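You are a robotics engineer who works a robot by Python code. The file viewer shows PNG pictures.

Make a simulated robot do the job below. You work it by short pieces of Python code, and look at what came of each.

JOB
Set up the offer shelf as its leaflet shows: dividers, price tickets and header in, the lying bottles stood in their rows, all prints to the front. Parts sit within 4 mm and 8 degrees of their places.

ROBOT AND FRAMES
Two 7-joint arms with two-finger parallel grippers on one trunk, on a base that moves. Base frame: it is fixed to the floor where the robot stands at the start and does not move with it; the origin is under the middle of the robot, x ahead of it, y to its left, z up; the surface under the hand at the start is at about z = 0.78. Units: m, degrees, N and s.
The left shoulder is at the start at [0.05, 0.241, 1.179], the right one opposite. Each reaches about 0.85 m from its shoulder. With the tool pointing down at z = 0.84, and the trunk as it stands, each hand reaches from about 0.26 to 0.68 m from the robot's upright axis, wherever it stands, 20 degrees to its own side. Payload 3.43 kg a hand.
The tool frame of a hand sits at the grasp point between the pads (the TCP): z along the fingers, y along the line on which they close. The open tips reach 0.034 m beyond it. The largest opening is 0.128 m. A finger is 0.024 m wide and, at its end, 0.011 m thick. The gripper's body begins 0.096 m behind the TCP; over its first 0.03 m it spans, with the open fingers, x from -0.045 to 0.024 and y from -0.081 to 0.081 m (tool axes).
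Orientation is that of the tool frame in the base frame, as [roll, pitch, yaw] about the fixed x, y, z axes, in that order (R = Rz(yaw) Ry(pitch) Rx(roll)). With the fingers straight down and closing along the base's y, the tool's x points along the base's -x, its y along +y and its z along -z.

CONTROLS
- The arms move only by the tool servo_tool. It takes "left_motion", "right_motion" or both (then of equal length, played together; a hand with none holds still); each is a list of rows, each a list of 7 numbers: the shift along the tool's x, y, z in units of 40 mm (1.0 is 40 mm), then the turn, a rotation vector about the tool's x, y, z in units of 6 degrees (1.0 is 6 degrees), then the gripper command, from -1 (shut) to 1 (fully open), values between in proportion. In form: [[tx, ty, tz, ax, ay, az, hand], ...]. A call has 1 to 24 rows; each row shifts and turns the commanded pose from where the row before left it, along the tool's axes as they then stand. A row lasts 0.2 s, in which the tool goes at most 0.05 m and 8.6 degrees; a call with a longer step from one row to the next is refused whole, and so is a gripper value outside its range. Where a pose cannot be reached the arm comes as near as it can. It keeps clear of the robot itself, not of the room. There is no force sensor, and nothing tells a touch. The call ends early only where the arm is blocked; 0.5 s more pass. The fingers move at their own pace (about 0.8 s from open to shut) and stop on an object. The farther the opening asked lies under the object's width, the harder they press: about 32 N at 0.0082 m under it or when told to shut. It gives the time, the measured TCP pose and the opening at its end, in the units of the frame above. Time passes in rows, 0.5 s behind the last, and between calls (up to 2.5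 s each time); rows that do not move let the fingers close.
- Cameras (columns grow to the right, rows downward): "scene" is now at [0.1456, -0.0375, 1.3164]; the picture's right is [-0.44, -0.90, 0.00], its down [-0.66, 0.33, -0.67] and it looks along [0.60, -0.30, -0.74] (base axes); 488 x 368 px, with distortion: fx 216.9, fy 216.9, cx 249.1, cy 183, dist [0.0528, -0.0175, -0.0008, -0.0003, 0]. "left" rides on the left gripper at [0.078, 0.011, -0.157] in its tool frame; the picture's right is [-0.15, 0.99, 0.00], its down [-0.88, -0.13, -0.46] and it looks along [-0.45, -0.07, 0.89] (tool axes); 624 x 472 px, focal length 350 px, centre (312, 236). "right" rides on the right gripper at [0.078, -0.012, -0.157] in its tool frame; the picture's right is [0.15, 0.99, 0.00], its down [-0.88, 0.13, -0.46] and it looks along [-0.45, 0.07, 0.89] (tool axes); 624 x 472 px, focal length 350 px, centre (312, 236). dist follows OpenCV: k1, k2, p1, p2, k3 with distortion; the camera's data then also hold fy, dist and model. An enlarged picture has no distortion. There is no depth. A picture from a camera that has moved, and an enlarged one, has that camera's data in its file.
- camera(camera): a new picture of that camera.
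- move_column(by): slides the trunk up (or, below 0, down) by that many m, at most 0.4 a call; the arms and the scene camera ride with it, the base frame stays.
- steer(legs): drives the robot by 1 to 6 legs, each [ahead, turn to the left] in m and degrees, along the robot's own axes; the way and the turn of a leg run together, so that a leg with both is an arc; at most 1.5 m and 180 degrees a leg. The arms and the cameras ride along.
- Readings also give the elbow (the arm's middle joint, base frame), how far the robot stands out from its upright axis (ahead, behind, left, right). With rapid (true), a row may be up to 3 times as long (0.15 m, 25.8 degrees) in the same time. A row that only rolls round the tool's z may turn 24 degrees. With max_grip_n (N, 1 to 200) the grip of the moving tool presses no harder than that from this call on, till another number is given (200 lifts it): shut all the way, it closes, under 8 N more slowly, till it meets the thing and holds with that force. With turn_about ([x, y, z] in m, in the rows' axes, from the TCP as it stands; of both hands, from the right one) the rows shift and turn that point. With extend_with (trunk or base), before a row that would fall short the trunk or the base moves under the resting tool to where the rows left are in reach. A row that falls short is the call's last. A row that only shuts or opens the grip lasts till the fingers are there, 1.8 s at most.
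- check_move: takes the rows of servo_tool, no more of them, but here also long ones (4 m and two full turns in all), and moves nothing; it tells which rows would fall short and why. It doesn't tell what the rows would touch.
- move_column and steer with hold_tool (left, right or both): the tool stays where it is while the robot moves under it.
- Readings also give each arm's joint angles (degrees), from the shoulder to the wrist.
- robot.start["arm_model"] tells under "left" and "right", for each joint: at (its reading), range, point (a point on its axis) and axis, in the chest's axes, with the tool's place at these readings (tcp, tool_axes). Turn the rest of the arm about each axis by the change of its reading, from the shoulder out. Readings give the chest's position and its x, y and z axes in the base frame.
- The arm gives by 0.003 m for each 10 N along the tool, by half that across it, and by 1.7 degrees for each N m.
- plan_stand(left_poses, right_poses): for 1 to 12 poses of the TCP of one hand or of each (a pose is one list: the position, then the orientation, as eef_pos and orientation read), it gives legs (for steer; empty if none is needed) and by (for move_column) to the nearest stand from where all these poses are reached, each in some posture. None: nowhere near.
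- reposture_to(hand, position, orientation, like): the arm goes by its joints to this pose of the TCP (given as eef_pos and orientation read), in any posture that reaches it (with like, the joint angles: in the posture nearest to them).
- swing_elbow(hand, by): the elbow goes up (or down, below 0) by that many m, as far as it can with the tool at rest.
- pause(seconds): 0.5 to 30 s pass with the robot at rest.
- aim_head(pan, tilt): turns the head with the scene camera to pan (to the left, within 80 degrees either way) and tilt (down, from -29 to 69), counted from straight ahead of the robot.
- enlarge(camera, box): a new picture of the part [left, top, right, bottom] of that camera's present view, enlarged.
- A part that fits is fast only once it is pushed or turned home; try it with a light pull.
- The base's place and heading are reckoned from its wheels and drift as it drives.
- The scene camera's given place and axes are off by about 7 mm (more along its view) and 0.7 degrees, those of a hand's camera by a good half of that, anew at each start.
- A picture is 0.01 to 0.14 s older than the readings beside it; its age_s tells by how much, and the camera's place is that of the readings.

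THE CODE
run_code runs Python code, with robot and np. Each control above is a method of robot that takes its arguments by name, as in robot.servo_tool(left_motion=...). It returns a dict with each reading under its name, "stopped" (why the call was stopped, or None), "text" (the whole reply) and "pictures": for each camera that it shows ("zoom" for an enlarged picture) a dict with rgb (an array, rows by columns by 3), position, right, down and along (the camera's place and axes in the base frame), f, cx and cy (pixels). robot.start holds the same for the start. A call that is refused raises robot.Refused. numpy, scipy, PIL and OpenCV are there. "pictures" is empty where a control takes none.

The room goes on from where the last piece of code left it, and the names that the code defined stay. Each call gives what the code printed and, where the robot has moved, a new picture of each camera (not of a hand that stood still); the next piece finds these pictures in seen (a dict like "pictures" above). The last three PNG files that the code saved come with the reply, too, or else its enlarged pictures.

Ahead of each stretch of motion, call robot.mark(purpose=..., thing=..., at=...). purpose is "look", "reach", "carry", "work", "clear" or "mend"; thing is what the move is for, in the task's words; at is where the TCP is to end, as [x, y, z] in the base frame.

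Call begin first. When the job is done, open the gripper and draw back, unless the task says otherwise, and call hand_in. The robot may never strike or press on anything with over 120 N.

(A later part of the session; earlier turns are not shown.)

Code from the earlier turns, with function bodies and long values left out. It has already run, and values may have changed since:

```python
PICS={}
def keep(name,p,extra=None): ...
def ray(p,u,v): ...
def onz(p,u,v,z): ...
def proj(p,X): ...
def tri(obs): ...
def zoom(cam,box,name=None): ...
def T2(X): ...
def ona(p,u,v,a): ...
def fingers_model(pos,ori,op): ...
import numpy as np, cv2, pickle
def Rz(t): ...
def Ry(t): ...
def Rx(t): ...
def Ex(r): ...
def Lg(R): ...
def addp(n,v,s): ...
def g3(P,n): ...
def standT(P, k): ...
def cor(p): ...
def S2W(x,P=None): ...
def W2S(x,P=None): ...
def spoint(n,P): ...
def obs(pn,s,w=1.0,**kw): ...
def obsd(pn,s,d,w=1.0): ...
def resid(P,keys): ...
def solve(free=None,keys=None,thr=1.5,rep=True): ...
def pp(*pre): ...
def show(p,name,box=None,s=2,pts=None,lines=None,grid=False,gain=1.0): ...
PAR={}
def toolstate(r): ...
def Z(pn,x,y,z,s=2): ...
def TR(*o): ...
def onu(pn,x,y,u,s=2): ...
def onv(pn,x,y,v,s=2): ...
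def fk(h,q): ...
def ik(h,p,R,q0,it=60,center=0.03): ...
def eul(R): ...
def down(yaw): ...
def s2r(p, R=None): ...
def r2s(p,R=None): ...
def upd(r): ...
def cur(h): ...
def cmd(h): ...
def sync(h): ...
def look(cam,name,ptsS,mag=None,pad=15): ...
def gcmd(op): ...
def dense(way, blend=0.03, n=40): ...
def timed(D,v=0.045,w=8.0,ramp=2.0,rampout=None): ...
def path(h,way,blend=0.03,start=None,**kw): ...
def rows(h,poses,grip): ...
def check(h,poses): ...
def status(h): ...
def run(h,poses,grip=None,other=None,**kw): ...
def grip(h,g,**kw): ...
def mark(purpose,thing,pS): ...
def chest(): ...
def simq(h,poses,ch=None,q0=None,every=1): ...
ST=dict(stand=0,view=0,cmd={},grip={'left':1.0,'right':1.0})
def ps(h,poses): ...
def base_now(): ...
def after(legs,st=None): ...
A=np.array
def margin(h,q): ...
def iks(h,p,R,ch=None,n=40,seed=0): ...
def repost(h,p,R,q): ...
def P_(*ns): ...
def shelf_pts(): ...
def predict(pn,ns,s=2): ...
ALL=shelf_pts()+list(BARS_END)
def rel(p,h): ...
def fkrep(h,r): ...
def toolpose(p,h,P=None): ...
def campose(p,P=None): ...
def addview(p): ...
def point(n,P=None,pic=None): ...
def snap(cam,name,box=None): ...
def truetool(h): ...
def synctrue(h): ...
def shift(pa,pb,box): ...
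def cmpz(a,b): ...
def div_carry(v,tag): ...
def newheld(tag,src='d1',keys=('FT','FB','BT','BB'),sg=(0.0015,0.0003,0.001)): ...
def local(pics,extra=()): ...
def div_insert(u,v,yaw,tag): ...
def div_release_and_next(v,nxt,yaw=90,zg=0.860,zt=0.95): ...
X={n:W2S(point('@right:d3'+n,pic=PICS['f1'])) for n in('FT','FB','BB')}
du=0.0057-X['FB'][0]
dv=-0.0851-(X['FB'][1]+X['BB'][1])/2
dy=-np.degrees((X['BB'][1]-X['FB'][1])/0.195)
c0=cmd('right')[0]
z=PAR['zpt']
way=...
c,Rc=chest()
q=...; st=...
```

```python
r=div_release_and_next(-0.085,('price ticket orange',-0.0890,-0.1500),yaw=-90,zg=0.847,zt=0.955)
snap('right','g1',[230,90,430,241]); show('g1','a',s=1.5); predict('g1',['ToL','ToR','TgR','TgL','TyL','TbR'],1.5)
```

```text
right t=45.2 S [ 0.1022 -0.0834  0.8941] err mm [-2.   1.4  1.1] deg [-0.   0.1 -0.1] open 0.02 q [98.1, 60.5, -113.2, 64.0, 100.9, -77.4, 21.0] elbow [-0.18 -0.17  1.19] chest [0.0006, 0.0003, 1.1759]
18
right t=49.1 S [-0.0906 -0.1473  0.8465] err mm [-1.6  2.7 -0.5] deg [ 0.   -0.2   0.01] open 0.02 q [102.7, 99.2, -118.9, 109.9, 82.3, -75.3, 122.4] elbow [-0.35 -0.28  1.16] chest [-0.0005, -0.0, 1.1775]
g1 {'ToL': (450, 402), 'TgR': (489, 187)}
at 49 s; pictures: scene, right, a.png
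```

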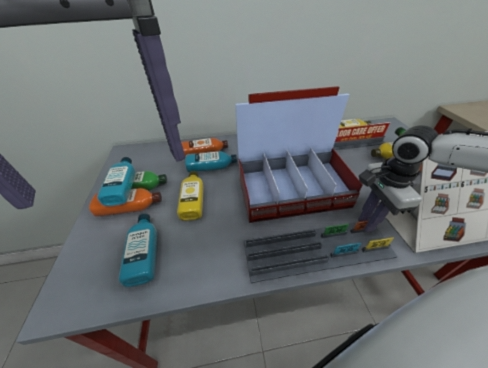

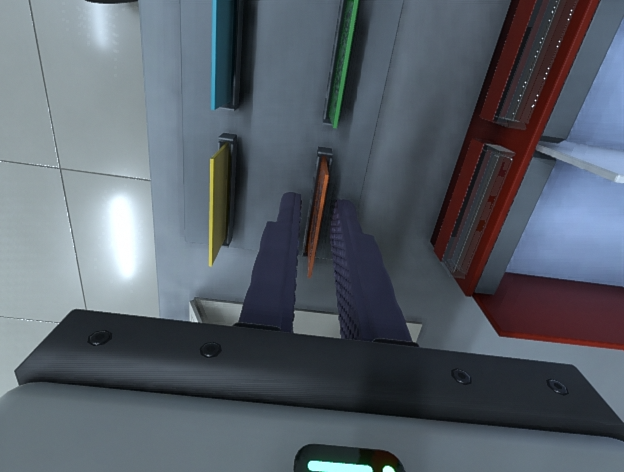

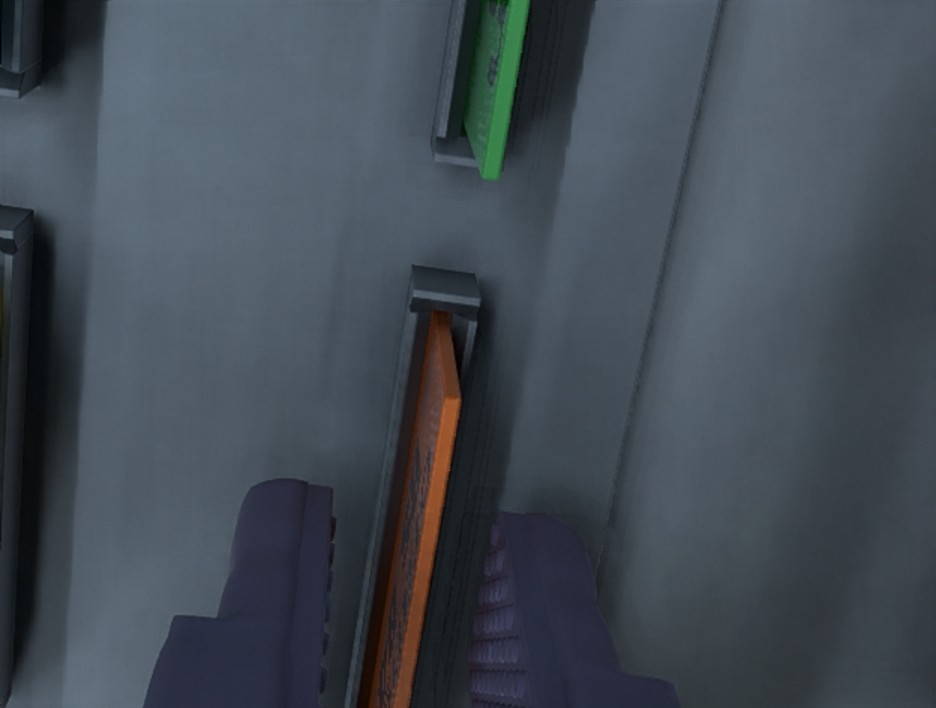

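```python
def resync(h,g=0.7):
    p,R=ST['cmd'][h];p2,R2,_=ST['tool'][h]
    ST['cmd'][h]=(p+g*(p2-p),Ex(g*Lg(R2@R.T))@R)
def tick_carry(name,b,j,tag):
    resync('right'); c0=cmd('right'); pc,Rcur=cur('right')
    off=Rcur.T@(A([PAR[b+'u'],PAR[b+'v'],PAR['Tz']])-pc); off[1]=0
    for k,(dx,dz) in dict(LT=(0.033,0),RT=(-0.033,0),LB=(0.033,0.0466),RB=(-0.033,0.0466)).items():
        for i,(x,s) in enumerate(zip(off+[dx,0,dz],(0.0007,0.0004,0.001))): addp('T_%s%s%d'%(b,k,i),x,s)
    v=(1.5-j)*PAR['p']-off[0]
    mark('carry',name,[-0.0051,v,0.886])
    P=path('right',[(A([*c0[0][:2],0.922]),down(-90)),(A([-0.045,v,0.922]),down(-90)),(A([-0.0051,v,0.917]),down(-90)),(A([-0.0051,v,0.906]),down(-90))],blend=[0.025,0.03,0.005],ramp=3,v=0.035)
    r=run('right',[c0]+P,-1)
    N=['@right:%s%s'%(b,k) for k in('LT','RT','LB','RB')]
    snap('right',tag+'1',[240,110,420,246]); show(tag+'1','a',s=1.5,gain=1.3); predict(tag+'1',ALL+N,1.5)
    look('scene',tag+'2',[[0,v,0.85]],mag=6); show(tag+'2','b',s=2,gain=1.3); predict(tag+'2',[n for n in ALL if n[0] in 'PF']+N,2)
tick_carry('price ticket orange','To',3,'h')
```

```text
right t=51.8 S [-0.0068 -0.1254  0.9051] err mm [-1.7 -0.5 -0.9] deg [-0.   -0.1  -0.59] open 0.0004 q [104.2, 84.4, -112.6, 94.8, 90.6, -81.5, 120.7] elbow [-0.27 -0.26  1.18] chest [0.0009, -0.0001, 1.1816]
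h1 {'FRbot': (388, 580), 'FT2L': (628, 135), 'FT2R': (612, 221), 'PB2R': (414, 51), 'PB3L': (402, 135), 'PB3R': (336, 608), 'PT2R': (417, 69), 'PT3L': (404, 157), 'PT3R': (335, 650), '@right:ToLT': (439, 341), '@right:ToLB': (427, 228), '@right:ToRB': (353, 691)}
h2 {'FRbot': (577, 532), 'FRtop': (658, 362), 'FTRend': (614, 320), 'FT1R': (17, 404), 'FT2L': (294, 365), 'FT2R': (332, 359), 'PB2L': (30, 574), 'PB2R': (300, 534), 'PB3L': (341, 528), 'PB3R': (603, 489), 'PT2L': (39, 537), 'PT2R': (314, 496), 'PT3L': (355, 490), 'PT3R': (621, 451), '@right:ToLT': (435, 299), '@right:ToRT': (690, 266), '@right:ToLB': (385, 430), '@right:ToRB': (628, 397)}
at 52 s; pictures: scene, right, a.png, b.png
```

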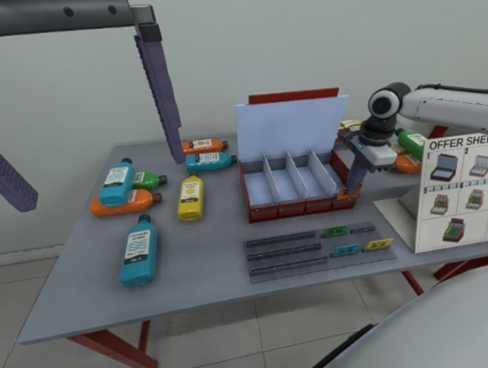

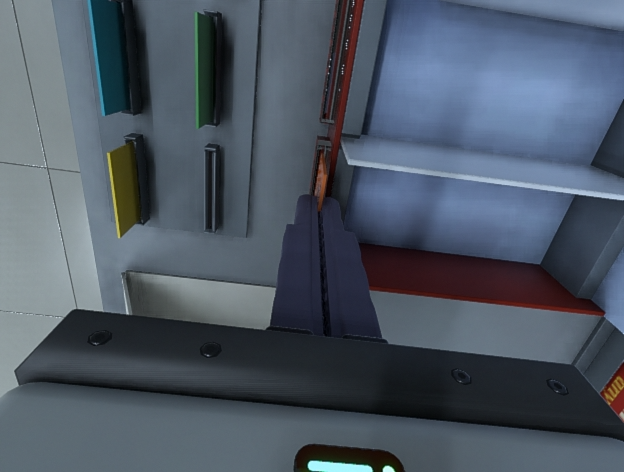

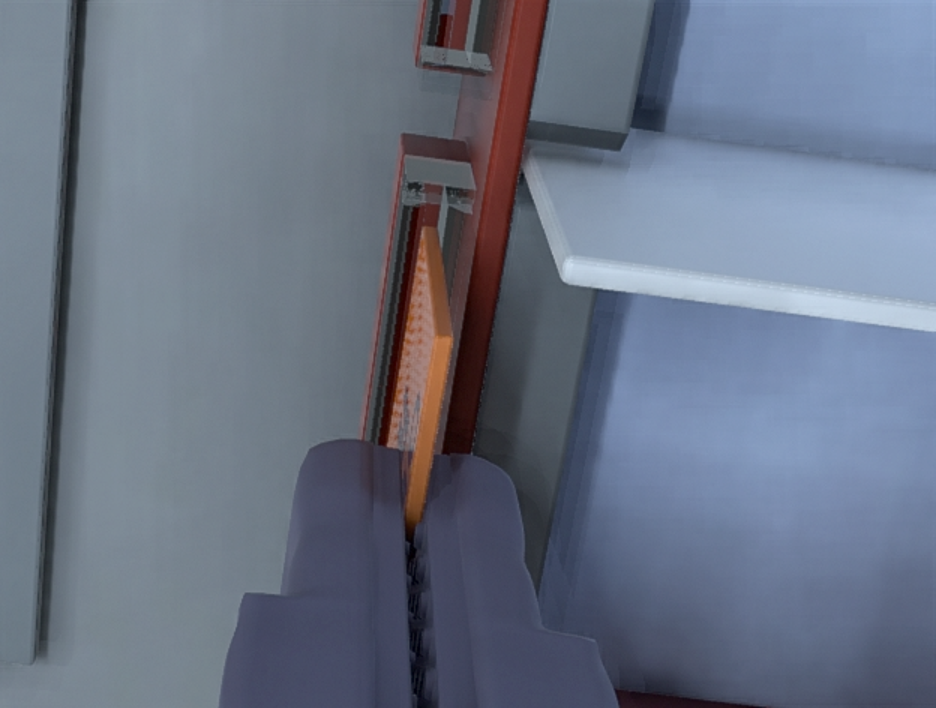

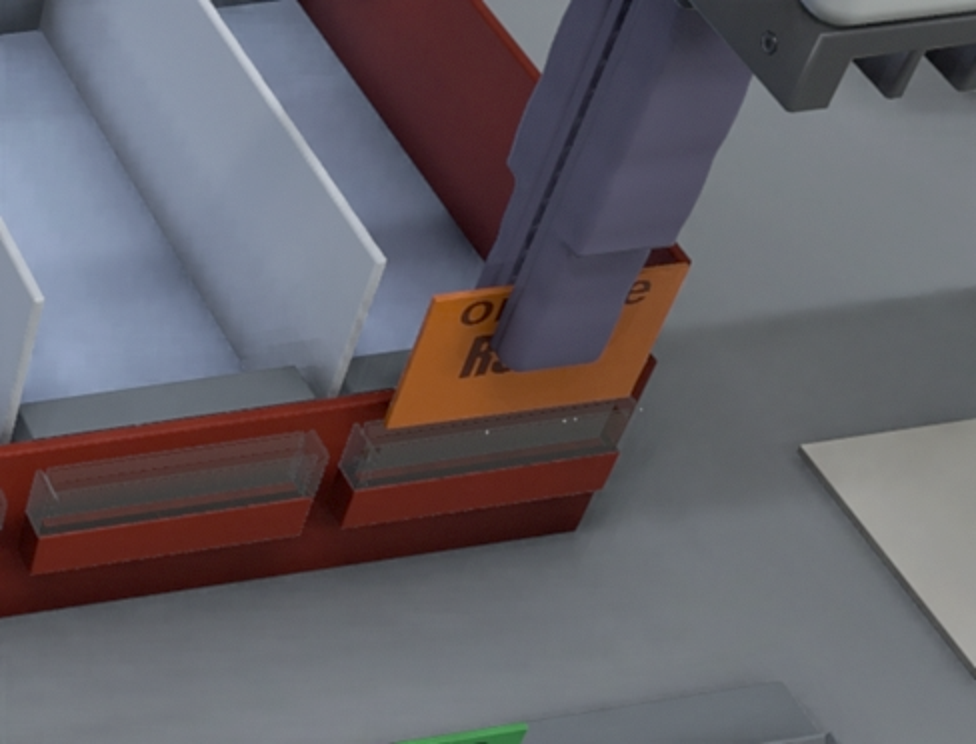

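```python
obsd('h1',1.5,{'FT2L':(628,133),'PB3L':(401,134),'PT3L':(403,155),'PT2R':(417,67),'@right:ToLT':(443,336),'@right:ToLB':(429,227)})
obsd('h2',2,{'FRbot':(577,531),'FT1R':(19,405),'FT2L':(295,365),'PB2L':(31,574),'PB2R':(301,534),'PB3L':(342,528),'PB3R':(603,489),'PT3R':(620,450),'@right:ToLT':(434,296),'@right:ToRT':(690,263),'@right:ToLB':(386,427),'@right:ToRB':(628,395)})
local(['h1','h2'],['T_To'])
def tick_delta(b,j,tag):
    X={k:W2S(point('@right:%s%s'%(b,k),pic=PICS[tag+'1'])) for k in('LT','RT','LB','RB')}
    print({k:v.round(4) for k,v in X.items()}); m=(X['LB']+X['RB'])/2
    d=A([-0.0051,(1.5-j)*PAR['p'],PAR['zpt']])-m; R=truetool('right')[1]; e=np.degrees(Lg(down(-90)@R.T)); print('delta',d,'rot',e); return d,e
def tick_insert(name,d,e):
    assert abs(d[0])<0.004 and abs(d[1])<0.004 and -0.024<d[2]<-0.014
    c0,Rc0=cmd('right'); R=Rz(np.radians(e[2]))@Rc0; pf=c0+d-[0,0,0.002]
    mark('carry',name,pf)
    P=path('right',[(c0+[d[0],d[1],-0.002],R),(pf,R)],v=0.005,ramp=1.5,blend=0.002); print(len(P))
    run('right',P); look('scene','tmp',[[0,pf[1],0.85]],mag=6)
d,e=tick_delta('To',3,'h'); tick_insert('price ticket orange',d,e)
```

```text
rms px 0.32 n 18
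[]
{'LT': array([-0.0061, -0.0946,  0.889 ]), 'RT': array([-0.0069, -0.161 ,  0.889 ]), 'LB': array([-0.0061, -0.0951,  0.8424]), 'RB': array([-0.0069, -0.1611,  0.8421])}
delta [ 0.0014  0.0005 -0.0192] rot [-0.0056  0.1068  0.5742]
6
right t=53.2 S [-0.0047 -0.1268  0.8861] err mm [-1.  -2.4  1.3] deg [ 0.   -0.   -0.56] open 0.0004 q [101.6, 83.4, -113.5, 93.4, 90.7, -78.0, 119.8] elbow [-0.27 -0.25  1.18] chest [0.0006, -0.0, 1.1816]
at 53 s; pictures: scene, right, 157_zoom.png
```

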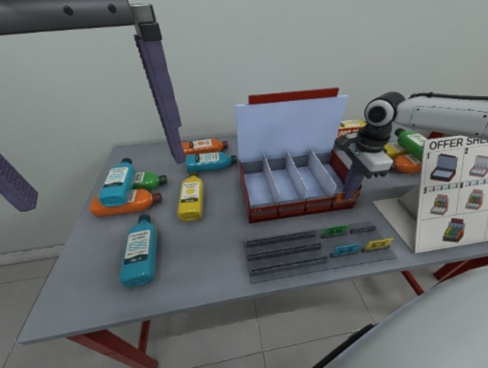

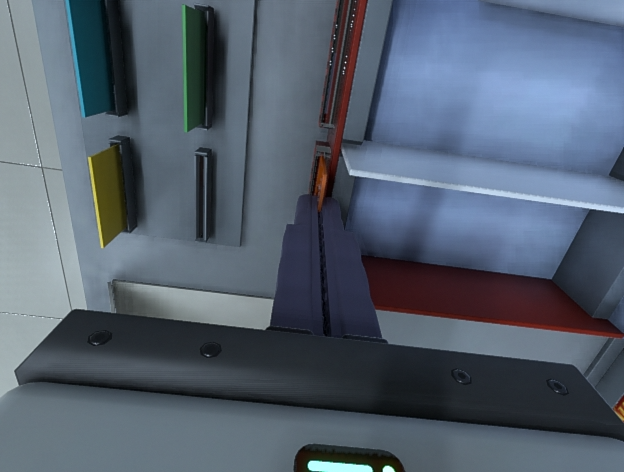

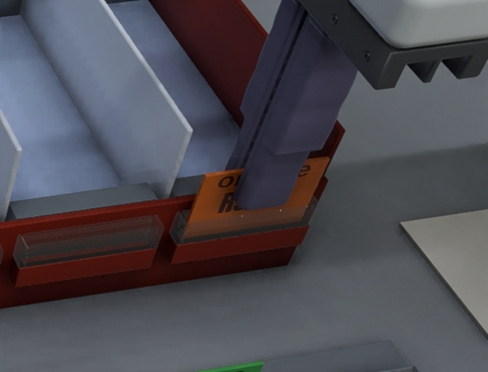

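```python
c0,Rc0=cmd('right'); zseat=cur('right')[0][2]
snap('scene','t0',[310,165,391,226])
mark('work','price ticket orange',c0)
r=run('right',[(c0-[0,0,0.002],Rc0),(c0-[0,0,0.004],Rc0),(c0-[0,0,0.004],Rc0),(c0-[0,0,0.004],Rc0),(c0,Rc0),(c0+[0,0,0.0037],Rc0)])
snap('scene','t1',[310,165,391,226])
print(zseat,'ticket',shift('t0','t1',[190,165,240,200]),'pocket',shift('t0','t1',[150,235,210,275]))
```

```text
right t=54.8 S [-0.0045 -0.1252  0.8886] err mm [-0.8 -0.8  0.1] deg [-0.1  -0.1  -0.56] open 0.0004 q [101.7, 83.5, -113.0, 93.8, 90.5, -78.6, 120.1] elbow [-0.27 -0.25  1.18] chest [0.0007, -0.0, 1.1815]
0.8861 ticket (0.3, -3.63, 0.98) pocket (0.08, 0.03, 0.99)
at 55 s; pictures: scene, 159_zoom.png, 161_zoom.png
```

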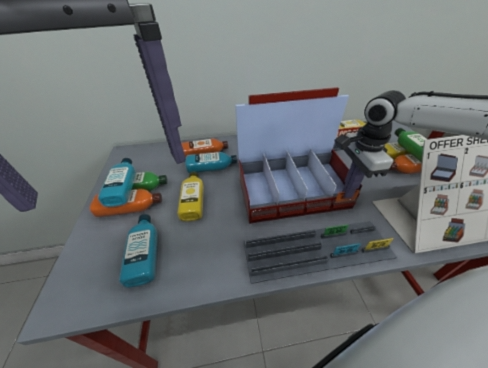

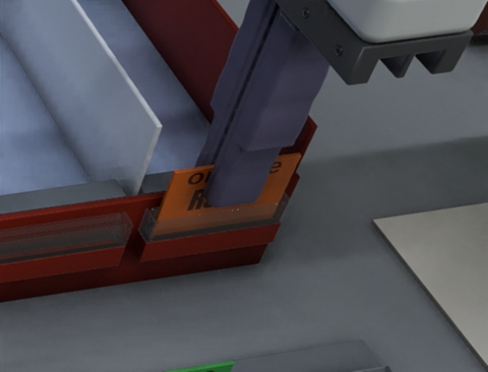

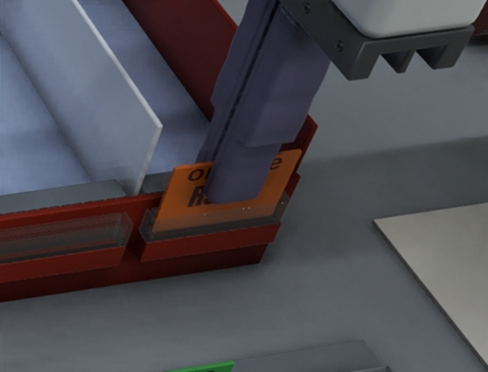

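```python
G16=gcmd(0.016)
def tick_release(name,dz):
    c0,Rc0=cmd('right'); p0=(c0+[0,0,dz],Rc0)
    mark('clear',name,[p0[0][0],p0[0][1],0.92])
    run('right',[p0,p0,p0],[-1,G16,G16]); resync('right')
def tick_reach(name,b):
    c0=cmd('right')[0]; t=A([PAR[b+'u']+0.0008,PAR[b+'v']-0.001,0.847])
    mark('reach',name,t)
    P=path('right',[(A([c0[0],c0[1],0.925]),down(-90)),(A([-0.05,c0[1]*0.8+t[1]*0.2,0.925]),down(-90)),(A([t[0],t[1],0.91]),down(-90)),(t,down(-90))],blend=[0.012,0.03,0.03],ramp=2,rampout=4,v=0.035)
    run('right',P,G16)
tick_release('price ticket orange',-0.003); tick_reach('price ticket blue','Tb')
```

```text
right t=55.8 S [-0.0035 -0.1244  0.8859] err mm [0.2 0.  0.4] deg [-0.    0.1  -0.26] open 0.0162 q [101.2, 83.1, -113.1, 93.2, 90.7, -78.1, 119.5] elbow [-0.27 -0.25  1.18] chest [0.0008, -0.0001, 1.1816]
right t=58.3 S [-0.1495 -0.0618  0.8458] err mm [-0.7 -0.5 -1.2] deg [ 0.    0.2  -0.19] open 0.0162 q [99.0, 97.0, -119.0, 128.5, 76.4, -75.2, 143.8] elbow [-0.34 -0.28  1.16] chest [0.0007, -0.0, 1.1767]
at 58 s; pictures: scene, right
```

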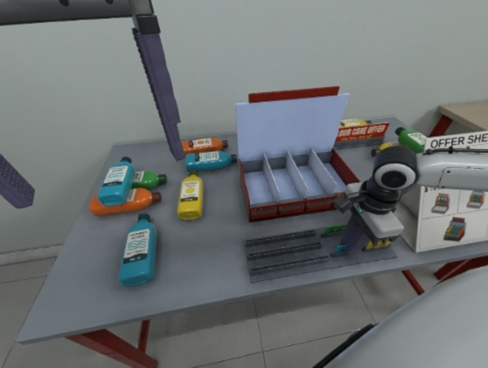

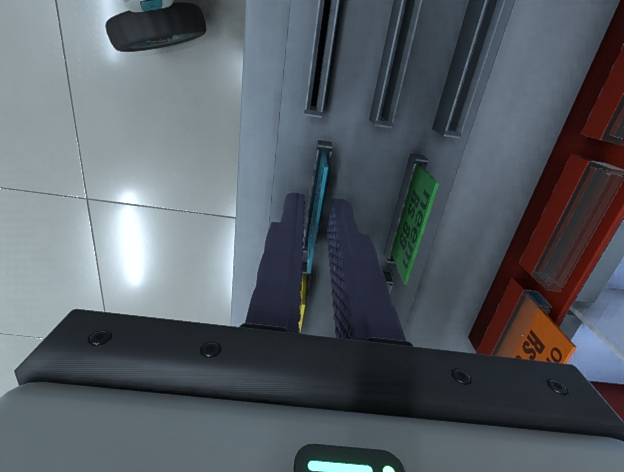

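```python
tick_carry('price ticket blue','Tb',2,'i')
```

```text
right t=61.4 S [-0.005  -0.0444  0.9071] err mm [ 0.1 -0.3  1.1] deg [ 0.    0.3  -0.19] open 0.001 q [106.4, 75.3, -115.9, 99.4, 92.6, -79.5, 133.2] elbow [-0.23 -0.23  1.2 ] chest [0.0006, 0.0005, 1.1778]
i1 {'FT1L': (625, 97), 'FT1R': (607, 184), 'PB1R': (413, 17), 'PB2L': (401, 101), 'PB2R': (331, 578), 'PB3L': (322, 642), 'PT1R': (414, 33), 'PT2L': (401, 122), 'PT2R': (329, 618), 'PT3L': (319, 684), '@right:TbLT': (446, 302), '@right:TbLB': (433, 195), '@right:TbRB': (357, 667)}
i2 {'FRbot': (880, 489), 'FRtop': (962, 318), 'FTRend': (917, 276), 'FT1L': (281, 366), 'FT1R': (320, 360), 'FT2L': (597, 321), 'FT2R': (635, 316), 'PB1L': (11, 578), 'PB1R': (290, 537), 'PB2L': (332, 531), 'PB2R': (603, 491), 'PB3L': (644, 484), 'PB3R': (907, 445), 'PT1L': (16, 541), 'PT1R': (299, 500), 'PT2L': (342, 494), 'PT2R': (617, 453), 'PT3L': (658, 447), 'PT3R': (925, 408), '@right:TbLT': (401, 289), '@right:TbRT': (664, 253), '@right:TbLB': (367, 422), '@right:TbRB': (617, 386)}
at 61 s; pictures: scene, right, a.png, b.png
```

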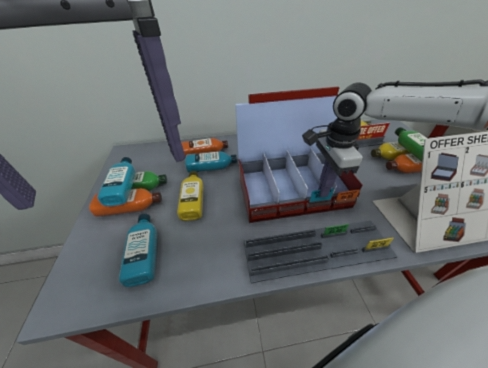

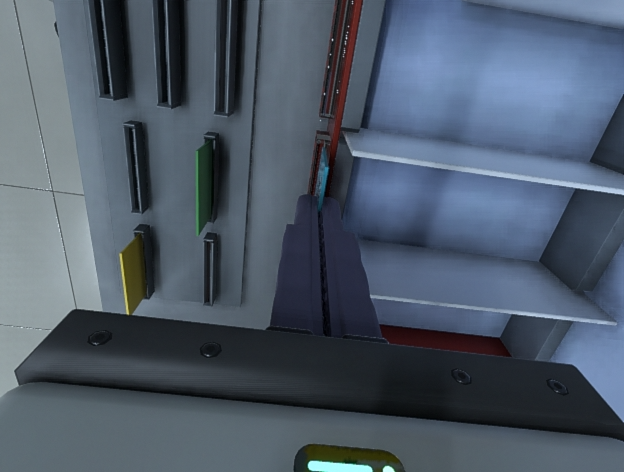

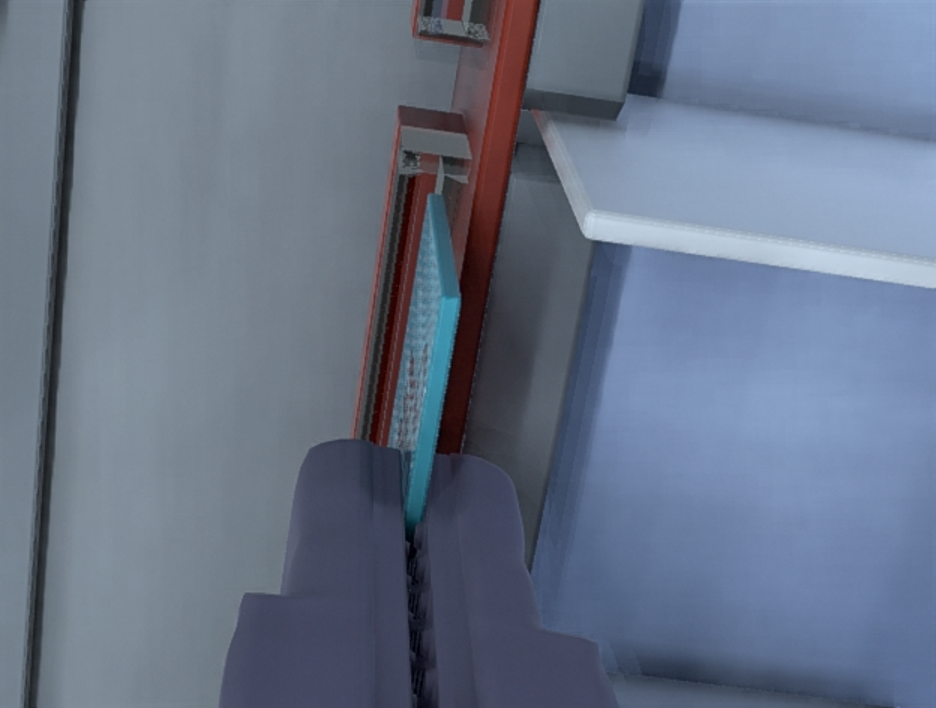

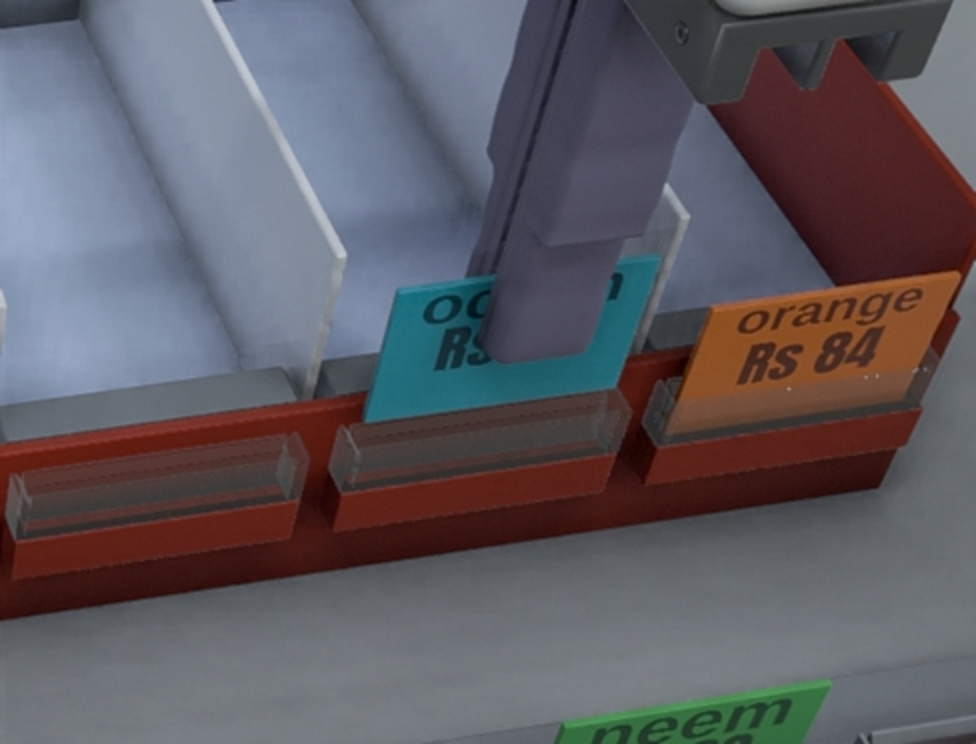

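```python
obsd('i1',1.5,{'FT1L':(626,97),'PB2L':(398,104),'PT2L':(400,125),'PT1R':(413,37),'@right:TbLT':(451,295),'@right:TbLB':(436,195)})
obsd('i2',2,{'FRbot':(879,488),'FT1L':(281,366),'FT1R':(320,361),'PB1L':(12,578),'PB1R':(290,536),'PB2L':(333,530),'PB2R':(604,490),'PB3L':(645,484),'PB3R':(906,445),'@right:TbLT':(396,290),'@right:TbRT':(660,255),'@right:TbLB':(363,422),'@right:TbRB':(615,387)})
local(['i1','i2'],['T_Tb'])
d,e=tick_delta('Tb',2,'i'); tick_insert('price ticket blue',d,e)
```

```text
rms px 0.53 n 19
[(('i1', 'FT1L'), (-1.5, 2.1))]
{'LT': array([-0.0046, -0.0089,  0.8904]), 'RT': array([-0.0051, -0.0752,  0.8905]), 'LB': array([-0.0048, -0.0095,  0.8439]), 'RB': array([-0.0054, -0.0755,  0.8441])}
delta [-0.    -0.    -0.021] rot [-0.0264 -0.2706  0.2098]
6
right t=62.9 S [-0.0045 -0.0447  0.8858] err mm [ 0.6 -0.6  2.8] deg [-0.   0.1  0. ] open 0.001 q [103.5, 74.7, -116.6, 98.6, 91.6, -76.2, 132.7] elbow [-0.23 -0.23  1.19] chest [0.0004, 0.0006, 1.1778]
at 63 s; pictures: scene, right, 173_zoom.png
```

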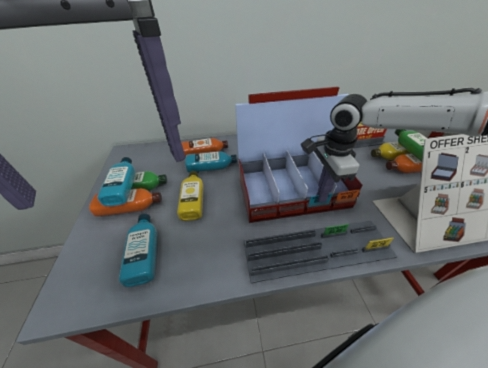

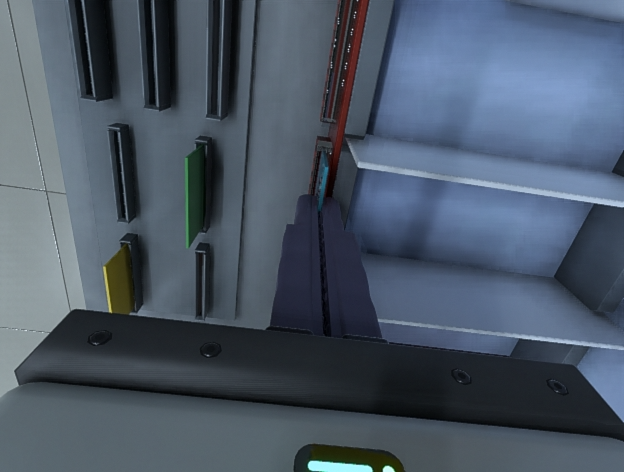

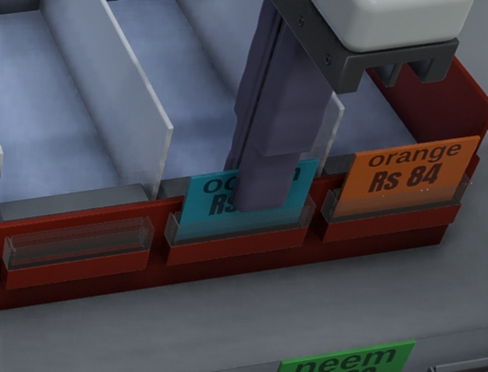

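```python
def tick_release(name,dz):
    c0,Rc0=cmd('right'); p0=(c0+[0,0,dz],Rc0)
    mark('clear',name,[p0[0][0],p0[0][1],0.92])
    run('right',[p0,p0],[G16,G16]); resync('right')
tick_release('price ticket blue',0.002); tick_reach('price ticket green','Tg')
e=cur('right')[0]-A([PAR['Tgu'],PAR['Tgv'],0.847]); print(e); assert np.abs(e).max()<0.003
tick_carry('price ticket green','Tg',1,'j')
```

```text
right t=63.8 S [-0.0057 -0.0439  0.8878] err mm [-0.5  0.2  2.8] deg [ 0. -0.  0.] open 0.0157 q [103.7, 74.8, -116.4, 98.8, 91.6, -76.5, 132.7] elbow [-0.23 -0.23  1.2 ] chest [0.0005, 0.0005, 1.1778]
right t=66.0 S [-0.0874 -0.0616  0.8461] err mm [ 1.3 -0.5 -0.9] deg [-0.   -0.2  -0.29] open 0.0157 q [98.2, 87.7, -117.2, 115.8, 81.7, -72.6, 139.6] elbow [-0.29 -0.27  1.17] chest [0.0005, 0.0005, 1.1778]
[ 0.0021 -0.0015 -0.0009]
right t=68.8 S [-0.0059  0.0411  0.9073] err mm [-0.8 -0.   1.3] deg [0.1  0.   0.21] open 0.0011 q [105.7, 63.3, -116.5, 100.4, 94.8, -76.5, 144.6] elbow [-0.19 -0.19  1.21] chest [0.0004, 0.0006, 1.1781]
j1 {'FT0L': (631, 103), 'FT0R': (613, 190), 'PB0R': (417, 21), 'PB1L': (405, 106), 'PB1R': (332, 581), 'PB2L': (322, 644), 'PT0R': (420, 37), 'PT1L': (406, 126), 'PT1R': (330, 621), 'PT2L': (319, 687), '@right:TgLT': (446, 302), '@right:TgLB': (433, 195), '@right:TgRB': (357, 667)}
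j2 {'FT0L': (279, 365), 'FT0R': (320, 360), 'FT1L': (609, 319), 'FT1R': (648, 314), 'FT2L': (928, 274), 'FT2R': (967, 269), 'PB0L': (2, 584), 'PB0R': (292, 540), 'PB1L': (336, 534), 'PB1R': (618, 492), 'PB2L': (661, 486), 'PB2R': (934, 445), 'PB3L': (975, 439), 'PT0L': (2, 546), 'PT0R': (297, 503), 'PT1L': (342, 496), 'PT1R': (627, 454), 'PT2L': (671, 448), 'PT2R': (948, 407), '@right:TgLT': (379, 293), '@right:TgRT': (653, 255), '@right:TgLB': (360, 426), '@right:TgRB': (621, 389)}
at 69 s; pictures: scene, right, a.png, b.png
```

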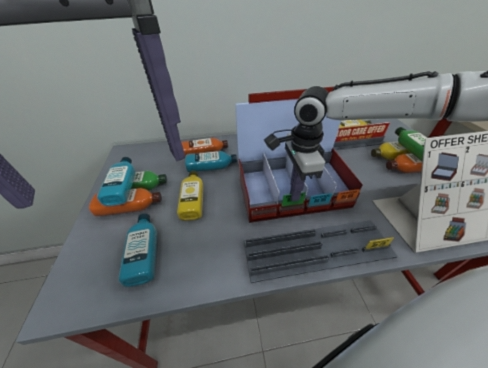

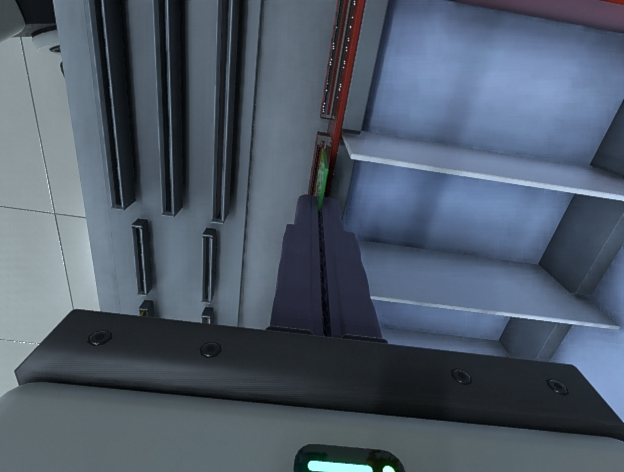

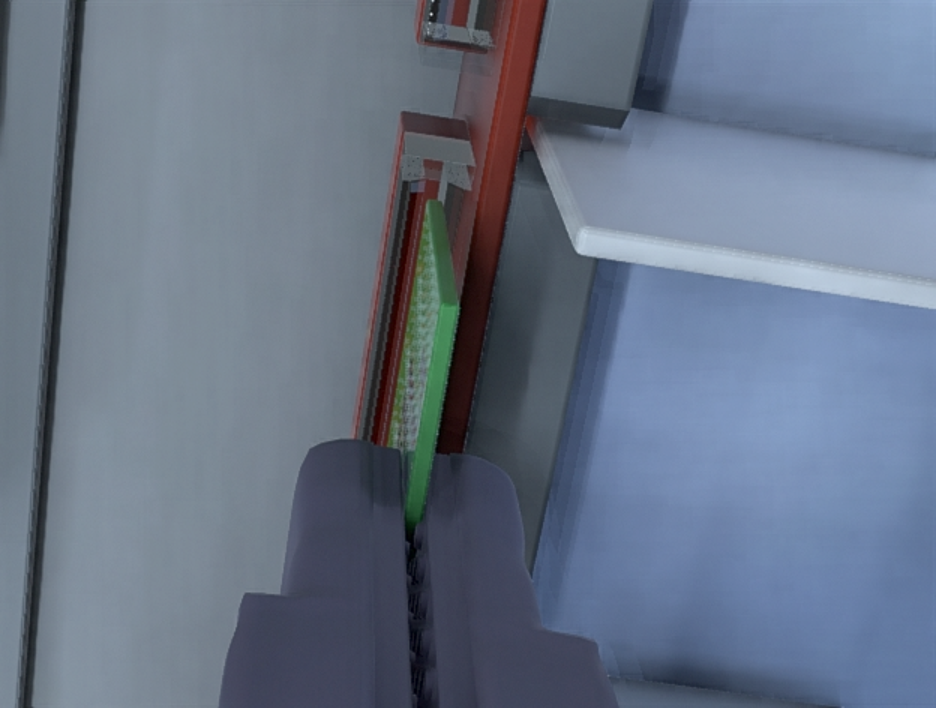

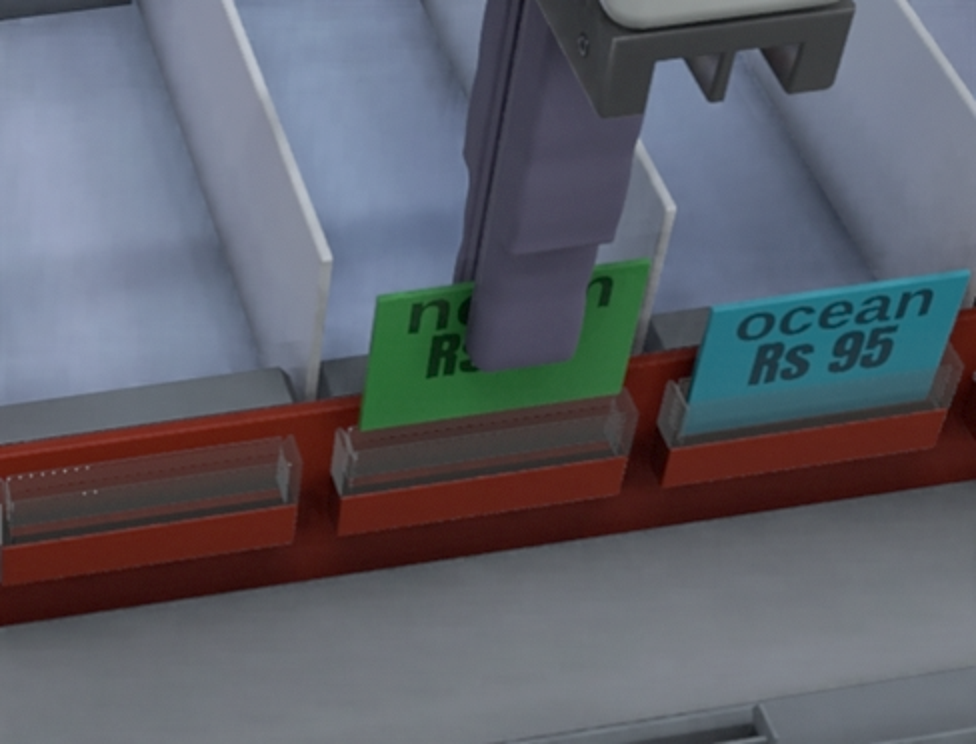

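```python
obsd('j1',1.5,{'PB1L':(402,111),'PT1L':(403,131),'PT0R':(418,41),'@right:TgLT':(449,304),'@right:TgLB':(434,200)})
obsd('j2',2,{'FT0L':(280,367),'FT0R':(320,361),'PB0R':(293,541),'PB1L':(337,535),'PB1R':(618,493),'PB2L':(662,487),'PB2R':(934,446),'@right:TgLT':(377,297),'@right:TgRT':(651,260),'@right:TgLB':(359,429),'@right:TgRB':(620,392)})
local(['j1','j2'],['T_Tg'])
d,e=tick_delta('Tg',1,'j'); tick_insert('price ticket green',d,e)
```

```text
rms px 0.29 n 16
[]
{'LT': array([-0.0055,  0.0758,  0.8899]), 'RT': array([-0.0057,  0.0098,  0.8898]), 'LB': array([-0.0056,  0.0756,  0.8437]), 'RB': array([-0.0057,  0.0098,  0.8435])}
delta [ 0.0005 -0.0002 -0.0205] rot [-0.113   0.0163 -0.206 ]
6
right t=70.1 S [-0.0042  0.0418  0.8859] err mm [0.4 0.9 2.4] deg [-0.   -0.1  -0.08] open 0.0011 q [103.0, 62.9, -117.0, 99.7, 93.3, -73.8, 145.2] elbow [-0.19 -0.19  1.2 ] chest [0.0004, 0.0008, 1.1782]
at 70 s; pictures: scene, right, 184_zoom.png
```

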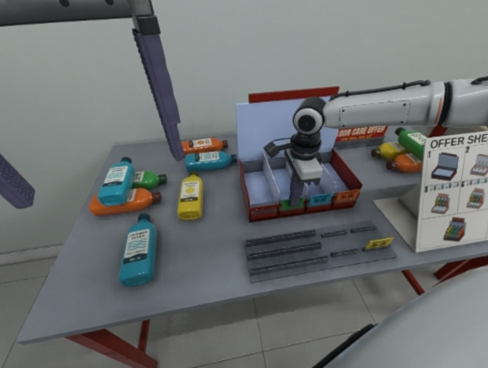

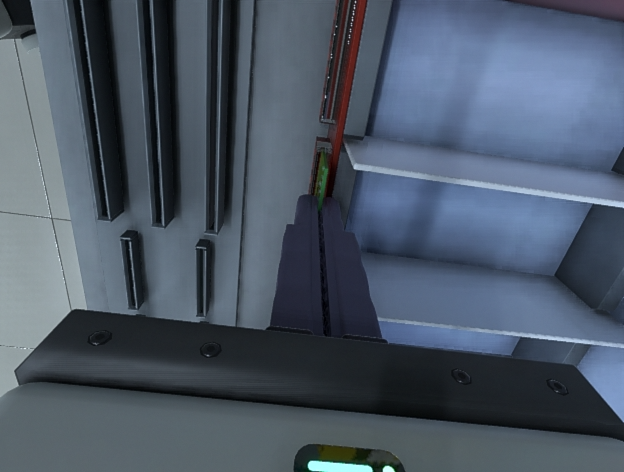

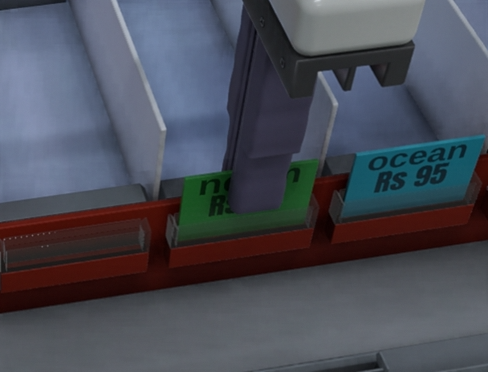

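```python
tick_release('price ticket green',0.001); tick_reach('price ticket yellow','Ty')
e=cur('right')[0]-A([PAR['Tyu'],PAR['Tyv'],0.847]); print(e); assert np.abs(e).max()<0.003
tick_carry('price ticket yellow','Ty',0,'k')
```

```text
right t=70.9 S [-0.005   0.0409  0.8846] err mm [-0.4 -0.1  0.1] deg [-0.   -0.1  -0.08] open 0.0158 q [102.9, 62.8, -117.0, 99.7, 93.2, -73.7, 145.3] elbow [-0.19 -0.19  1.2 ] chest [0.0005, 0.0007, 1.1781]
right t=73.8 S [-0.1485 -0.1511  0.847 ] err mm [ 0.3 -0.   0. ] deg [0.1  0.   0.31] open 0.0158 q [106.5, 111.4, -120.8, 121.1, 76.8, -80.0, 122.2] elbow [-0.41 -0.29  1.14] chest [-0.0008, -0.0009, 1.1777]
[ 0.0011 -0.001   0.    ]
right t=77.9 S [-0.0046  0.127   0.9051] err mm [ 0.5  0.5 -0.9] deg [0.1  0.1  0.31] open 0.0009 q [101.9, 50.1, -113.1, 96.6, 96.2, -75.5, 153.9] elbow [-0.15 -0.13  1.22] chest [-0.0, -0.0007, 1.1786]
k1 {'FLbot': (464, 33), 'FLtop': (489, 117), 'SLf': (542, 181), 'FTLend': (610, 170), 'PB0L': (396, 114), 'PB0R': (323, 590), 'PB1L': (313, 654), 'PT0L': (397, 135), 'PT0R': (320, 632), 'PT1L': (310, 698), '@right:TyLT': (445, 304), '@right:TyLB': (432, 197), '@right:TyRB': (357, 666)}
k2 {'FLbot': (303, 585), 'FLtop': (300, 416), 'FTLend': (304, 364), 'FT0L': (615, 320), 'FT0R': (655, 315), 'FT1L': (942, 274), 'PB0L': (340, 537), 'PB0R': (628, 494), 'PB1L': (672, 488), 'PB1R': (952, 446), 'PT0L': (340, 500), 'PT0R': (633, 457), 'PT1L': (677, 451), 'PT1R': (961, 409), '@right:TyLT': (350, 304), '@right:TyRT': (630, 265), '@right:TyLB': (349, 435), '@right:TyRB': (615, 396)}
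at 78 s; pictures: scene, right, a.png, b.png
```

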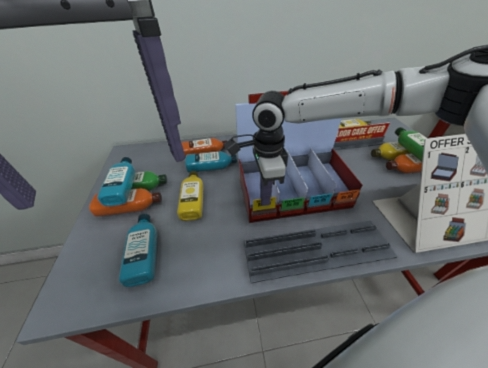

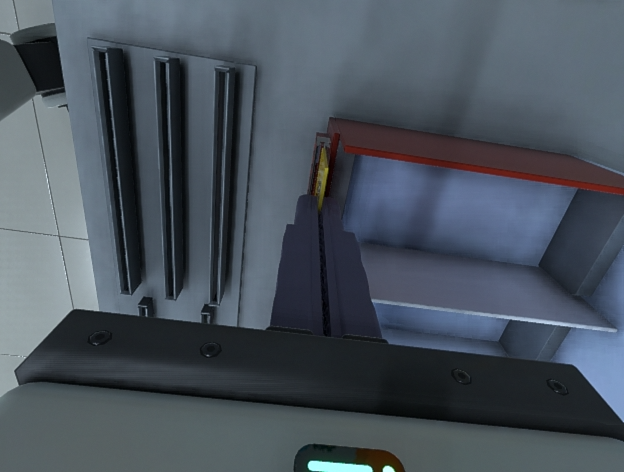

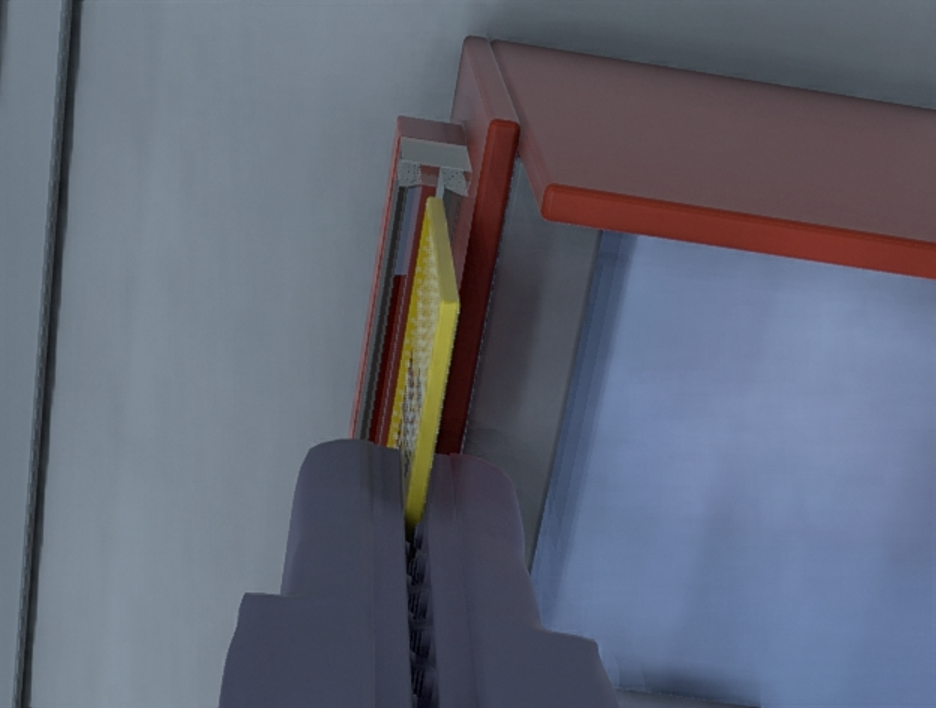

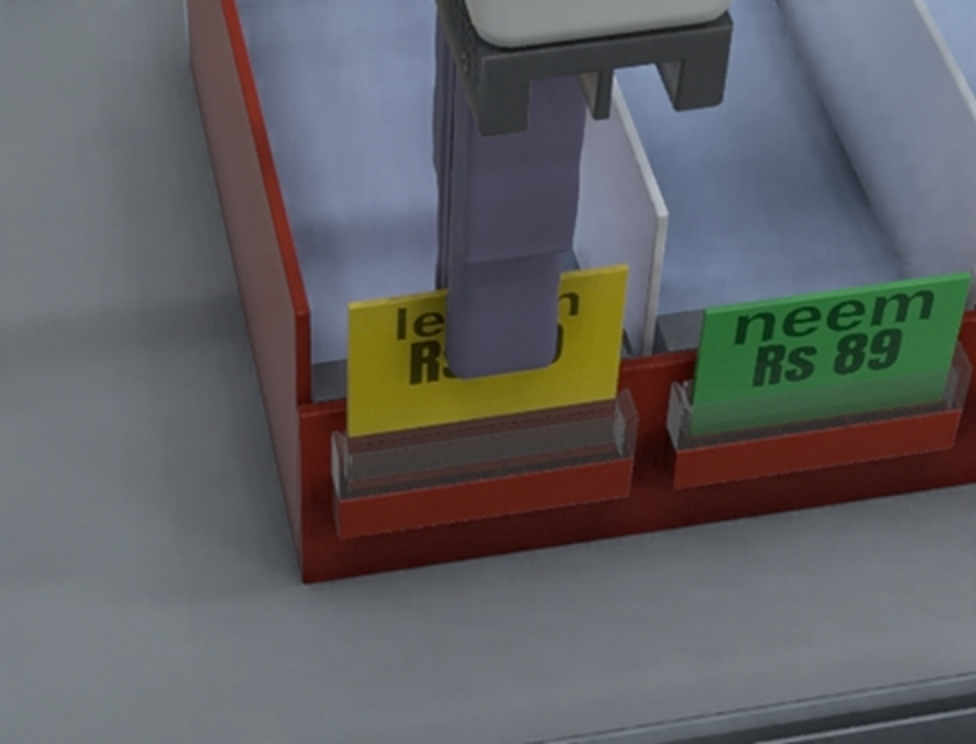

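```python
obsd('k1',1.5,{'FLbot':(465,35),'FLtop':(490,119),'SLf':(547,183),'PB0L':(397,115),'PT0L':(400,137),'@right:TyLT':(450,302),'@right:TyLB':(435,197)})
obsd('k2',2,{'FLbot':(302,584),'FLtop':(300,414),'PB0L':(341,538),'PB0R':(628,495),'PB1L':(674,488),'PB1R':(952,446),'@right:TyLT':(348,304),'@right:TyRT':(628,266),'@right:TyLB':(348,437),'@right:TyRB':(615,399)})
local(['k1','k2'],['T_Ty'])
d,e=tick_delta('Ty',0,'k'); tick_insert('price ticket yellow',d,e)
# robot body seen from the hand camera: trunk axis lines at several offsets
L=[[A([x,y,0.3]),A([x,y,1.0])] for x,y in [(0.10,0),(0.15,0)]]+[[A([0.1,-0.15,z]),A([0.1,0.15,z])] for z in(0.5,0.6,0.7,0.78)]
show('body1','a',s=2,lines=L); show('_right','b',s=1)
show(PICS['h30'],'b',s=1)
snap('scene','hd0',[330,105,411,166]); show('hd0','b',s=2.5)
```

```text
rms px 0.45 n 17
[]
{'LT': array([-0.0047,  0.1615,  0.8879]), 'RT': array([-0.0048,  0.0955,  0.8877]), 'LB': array([-0.0049,  0.1613,  0.8409]), 'RB': array([-0.0049,  0.0953,  0.8407])}
delta [-0.0002 -0.0007 -0.0178] rot [-0.1269 -0.0409 -0.3155]
6
right t=79.3 S [-0.0062  0.1247  0.8877] err mm [-0.9 -1.1  1.5] deg [ 0.1  -0.    0.23] open 0.0009 q [99.7, 49.9, -113.5, 96.1, 94.7, -73.5, 154.4] elbow [-0.15 -0.12  1.21] chest [-0.0, -0.0007, 1.1786]
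at 79 s; pictures: scene, right, a.png, b.png
```

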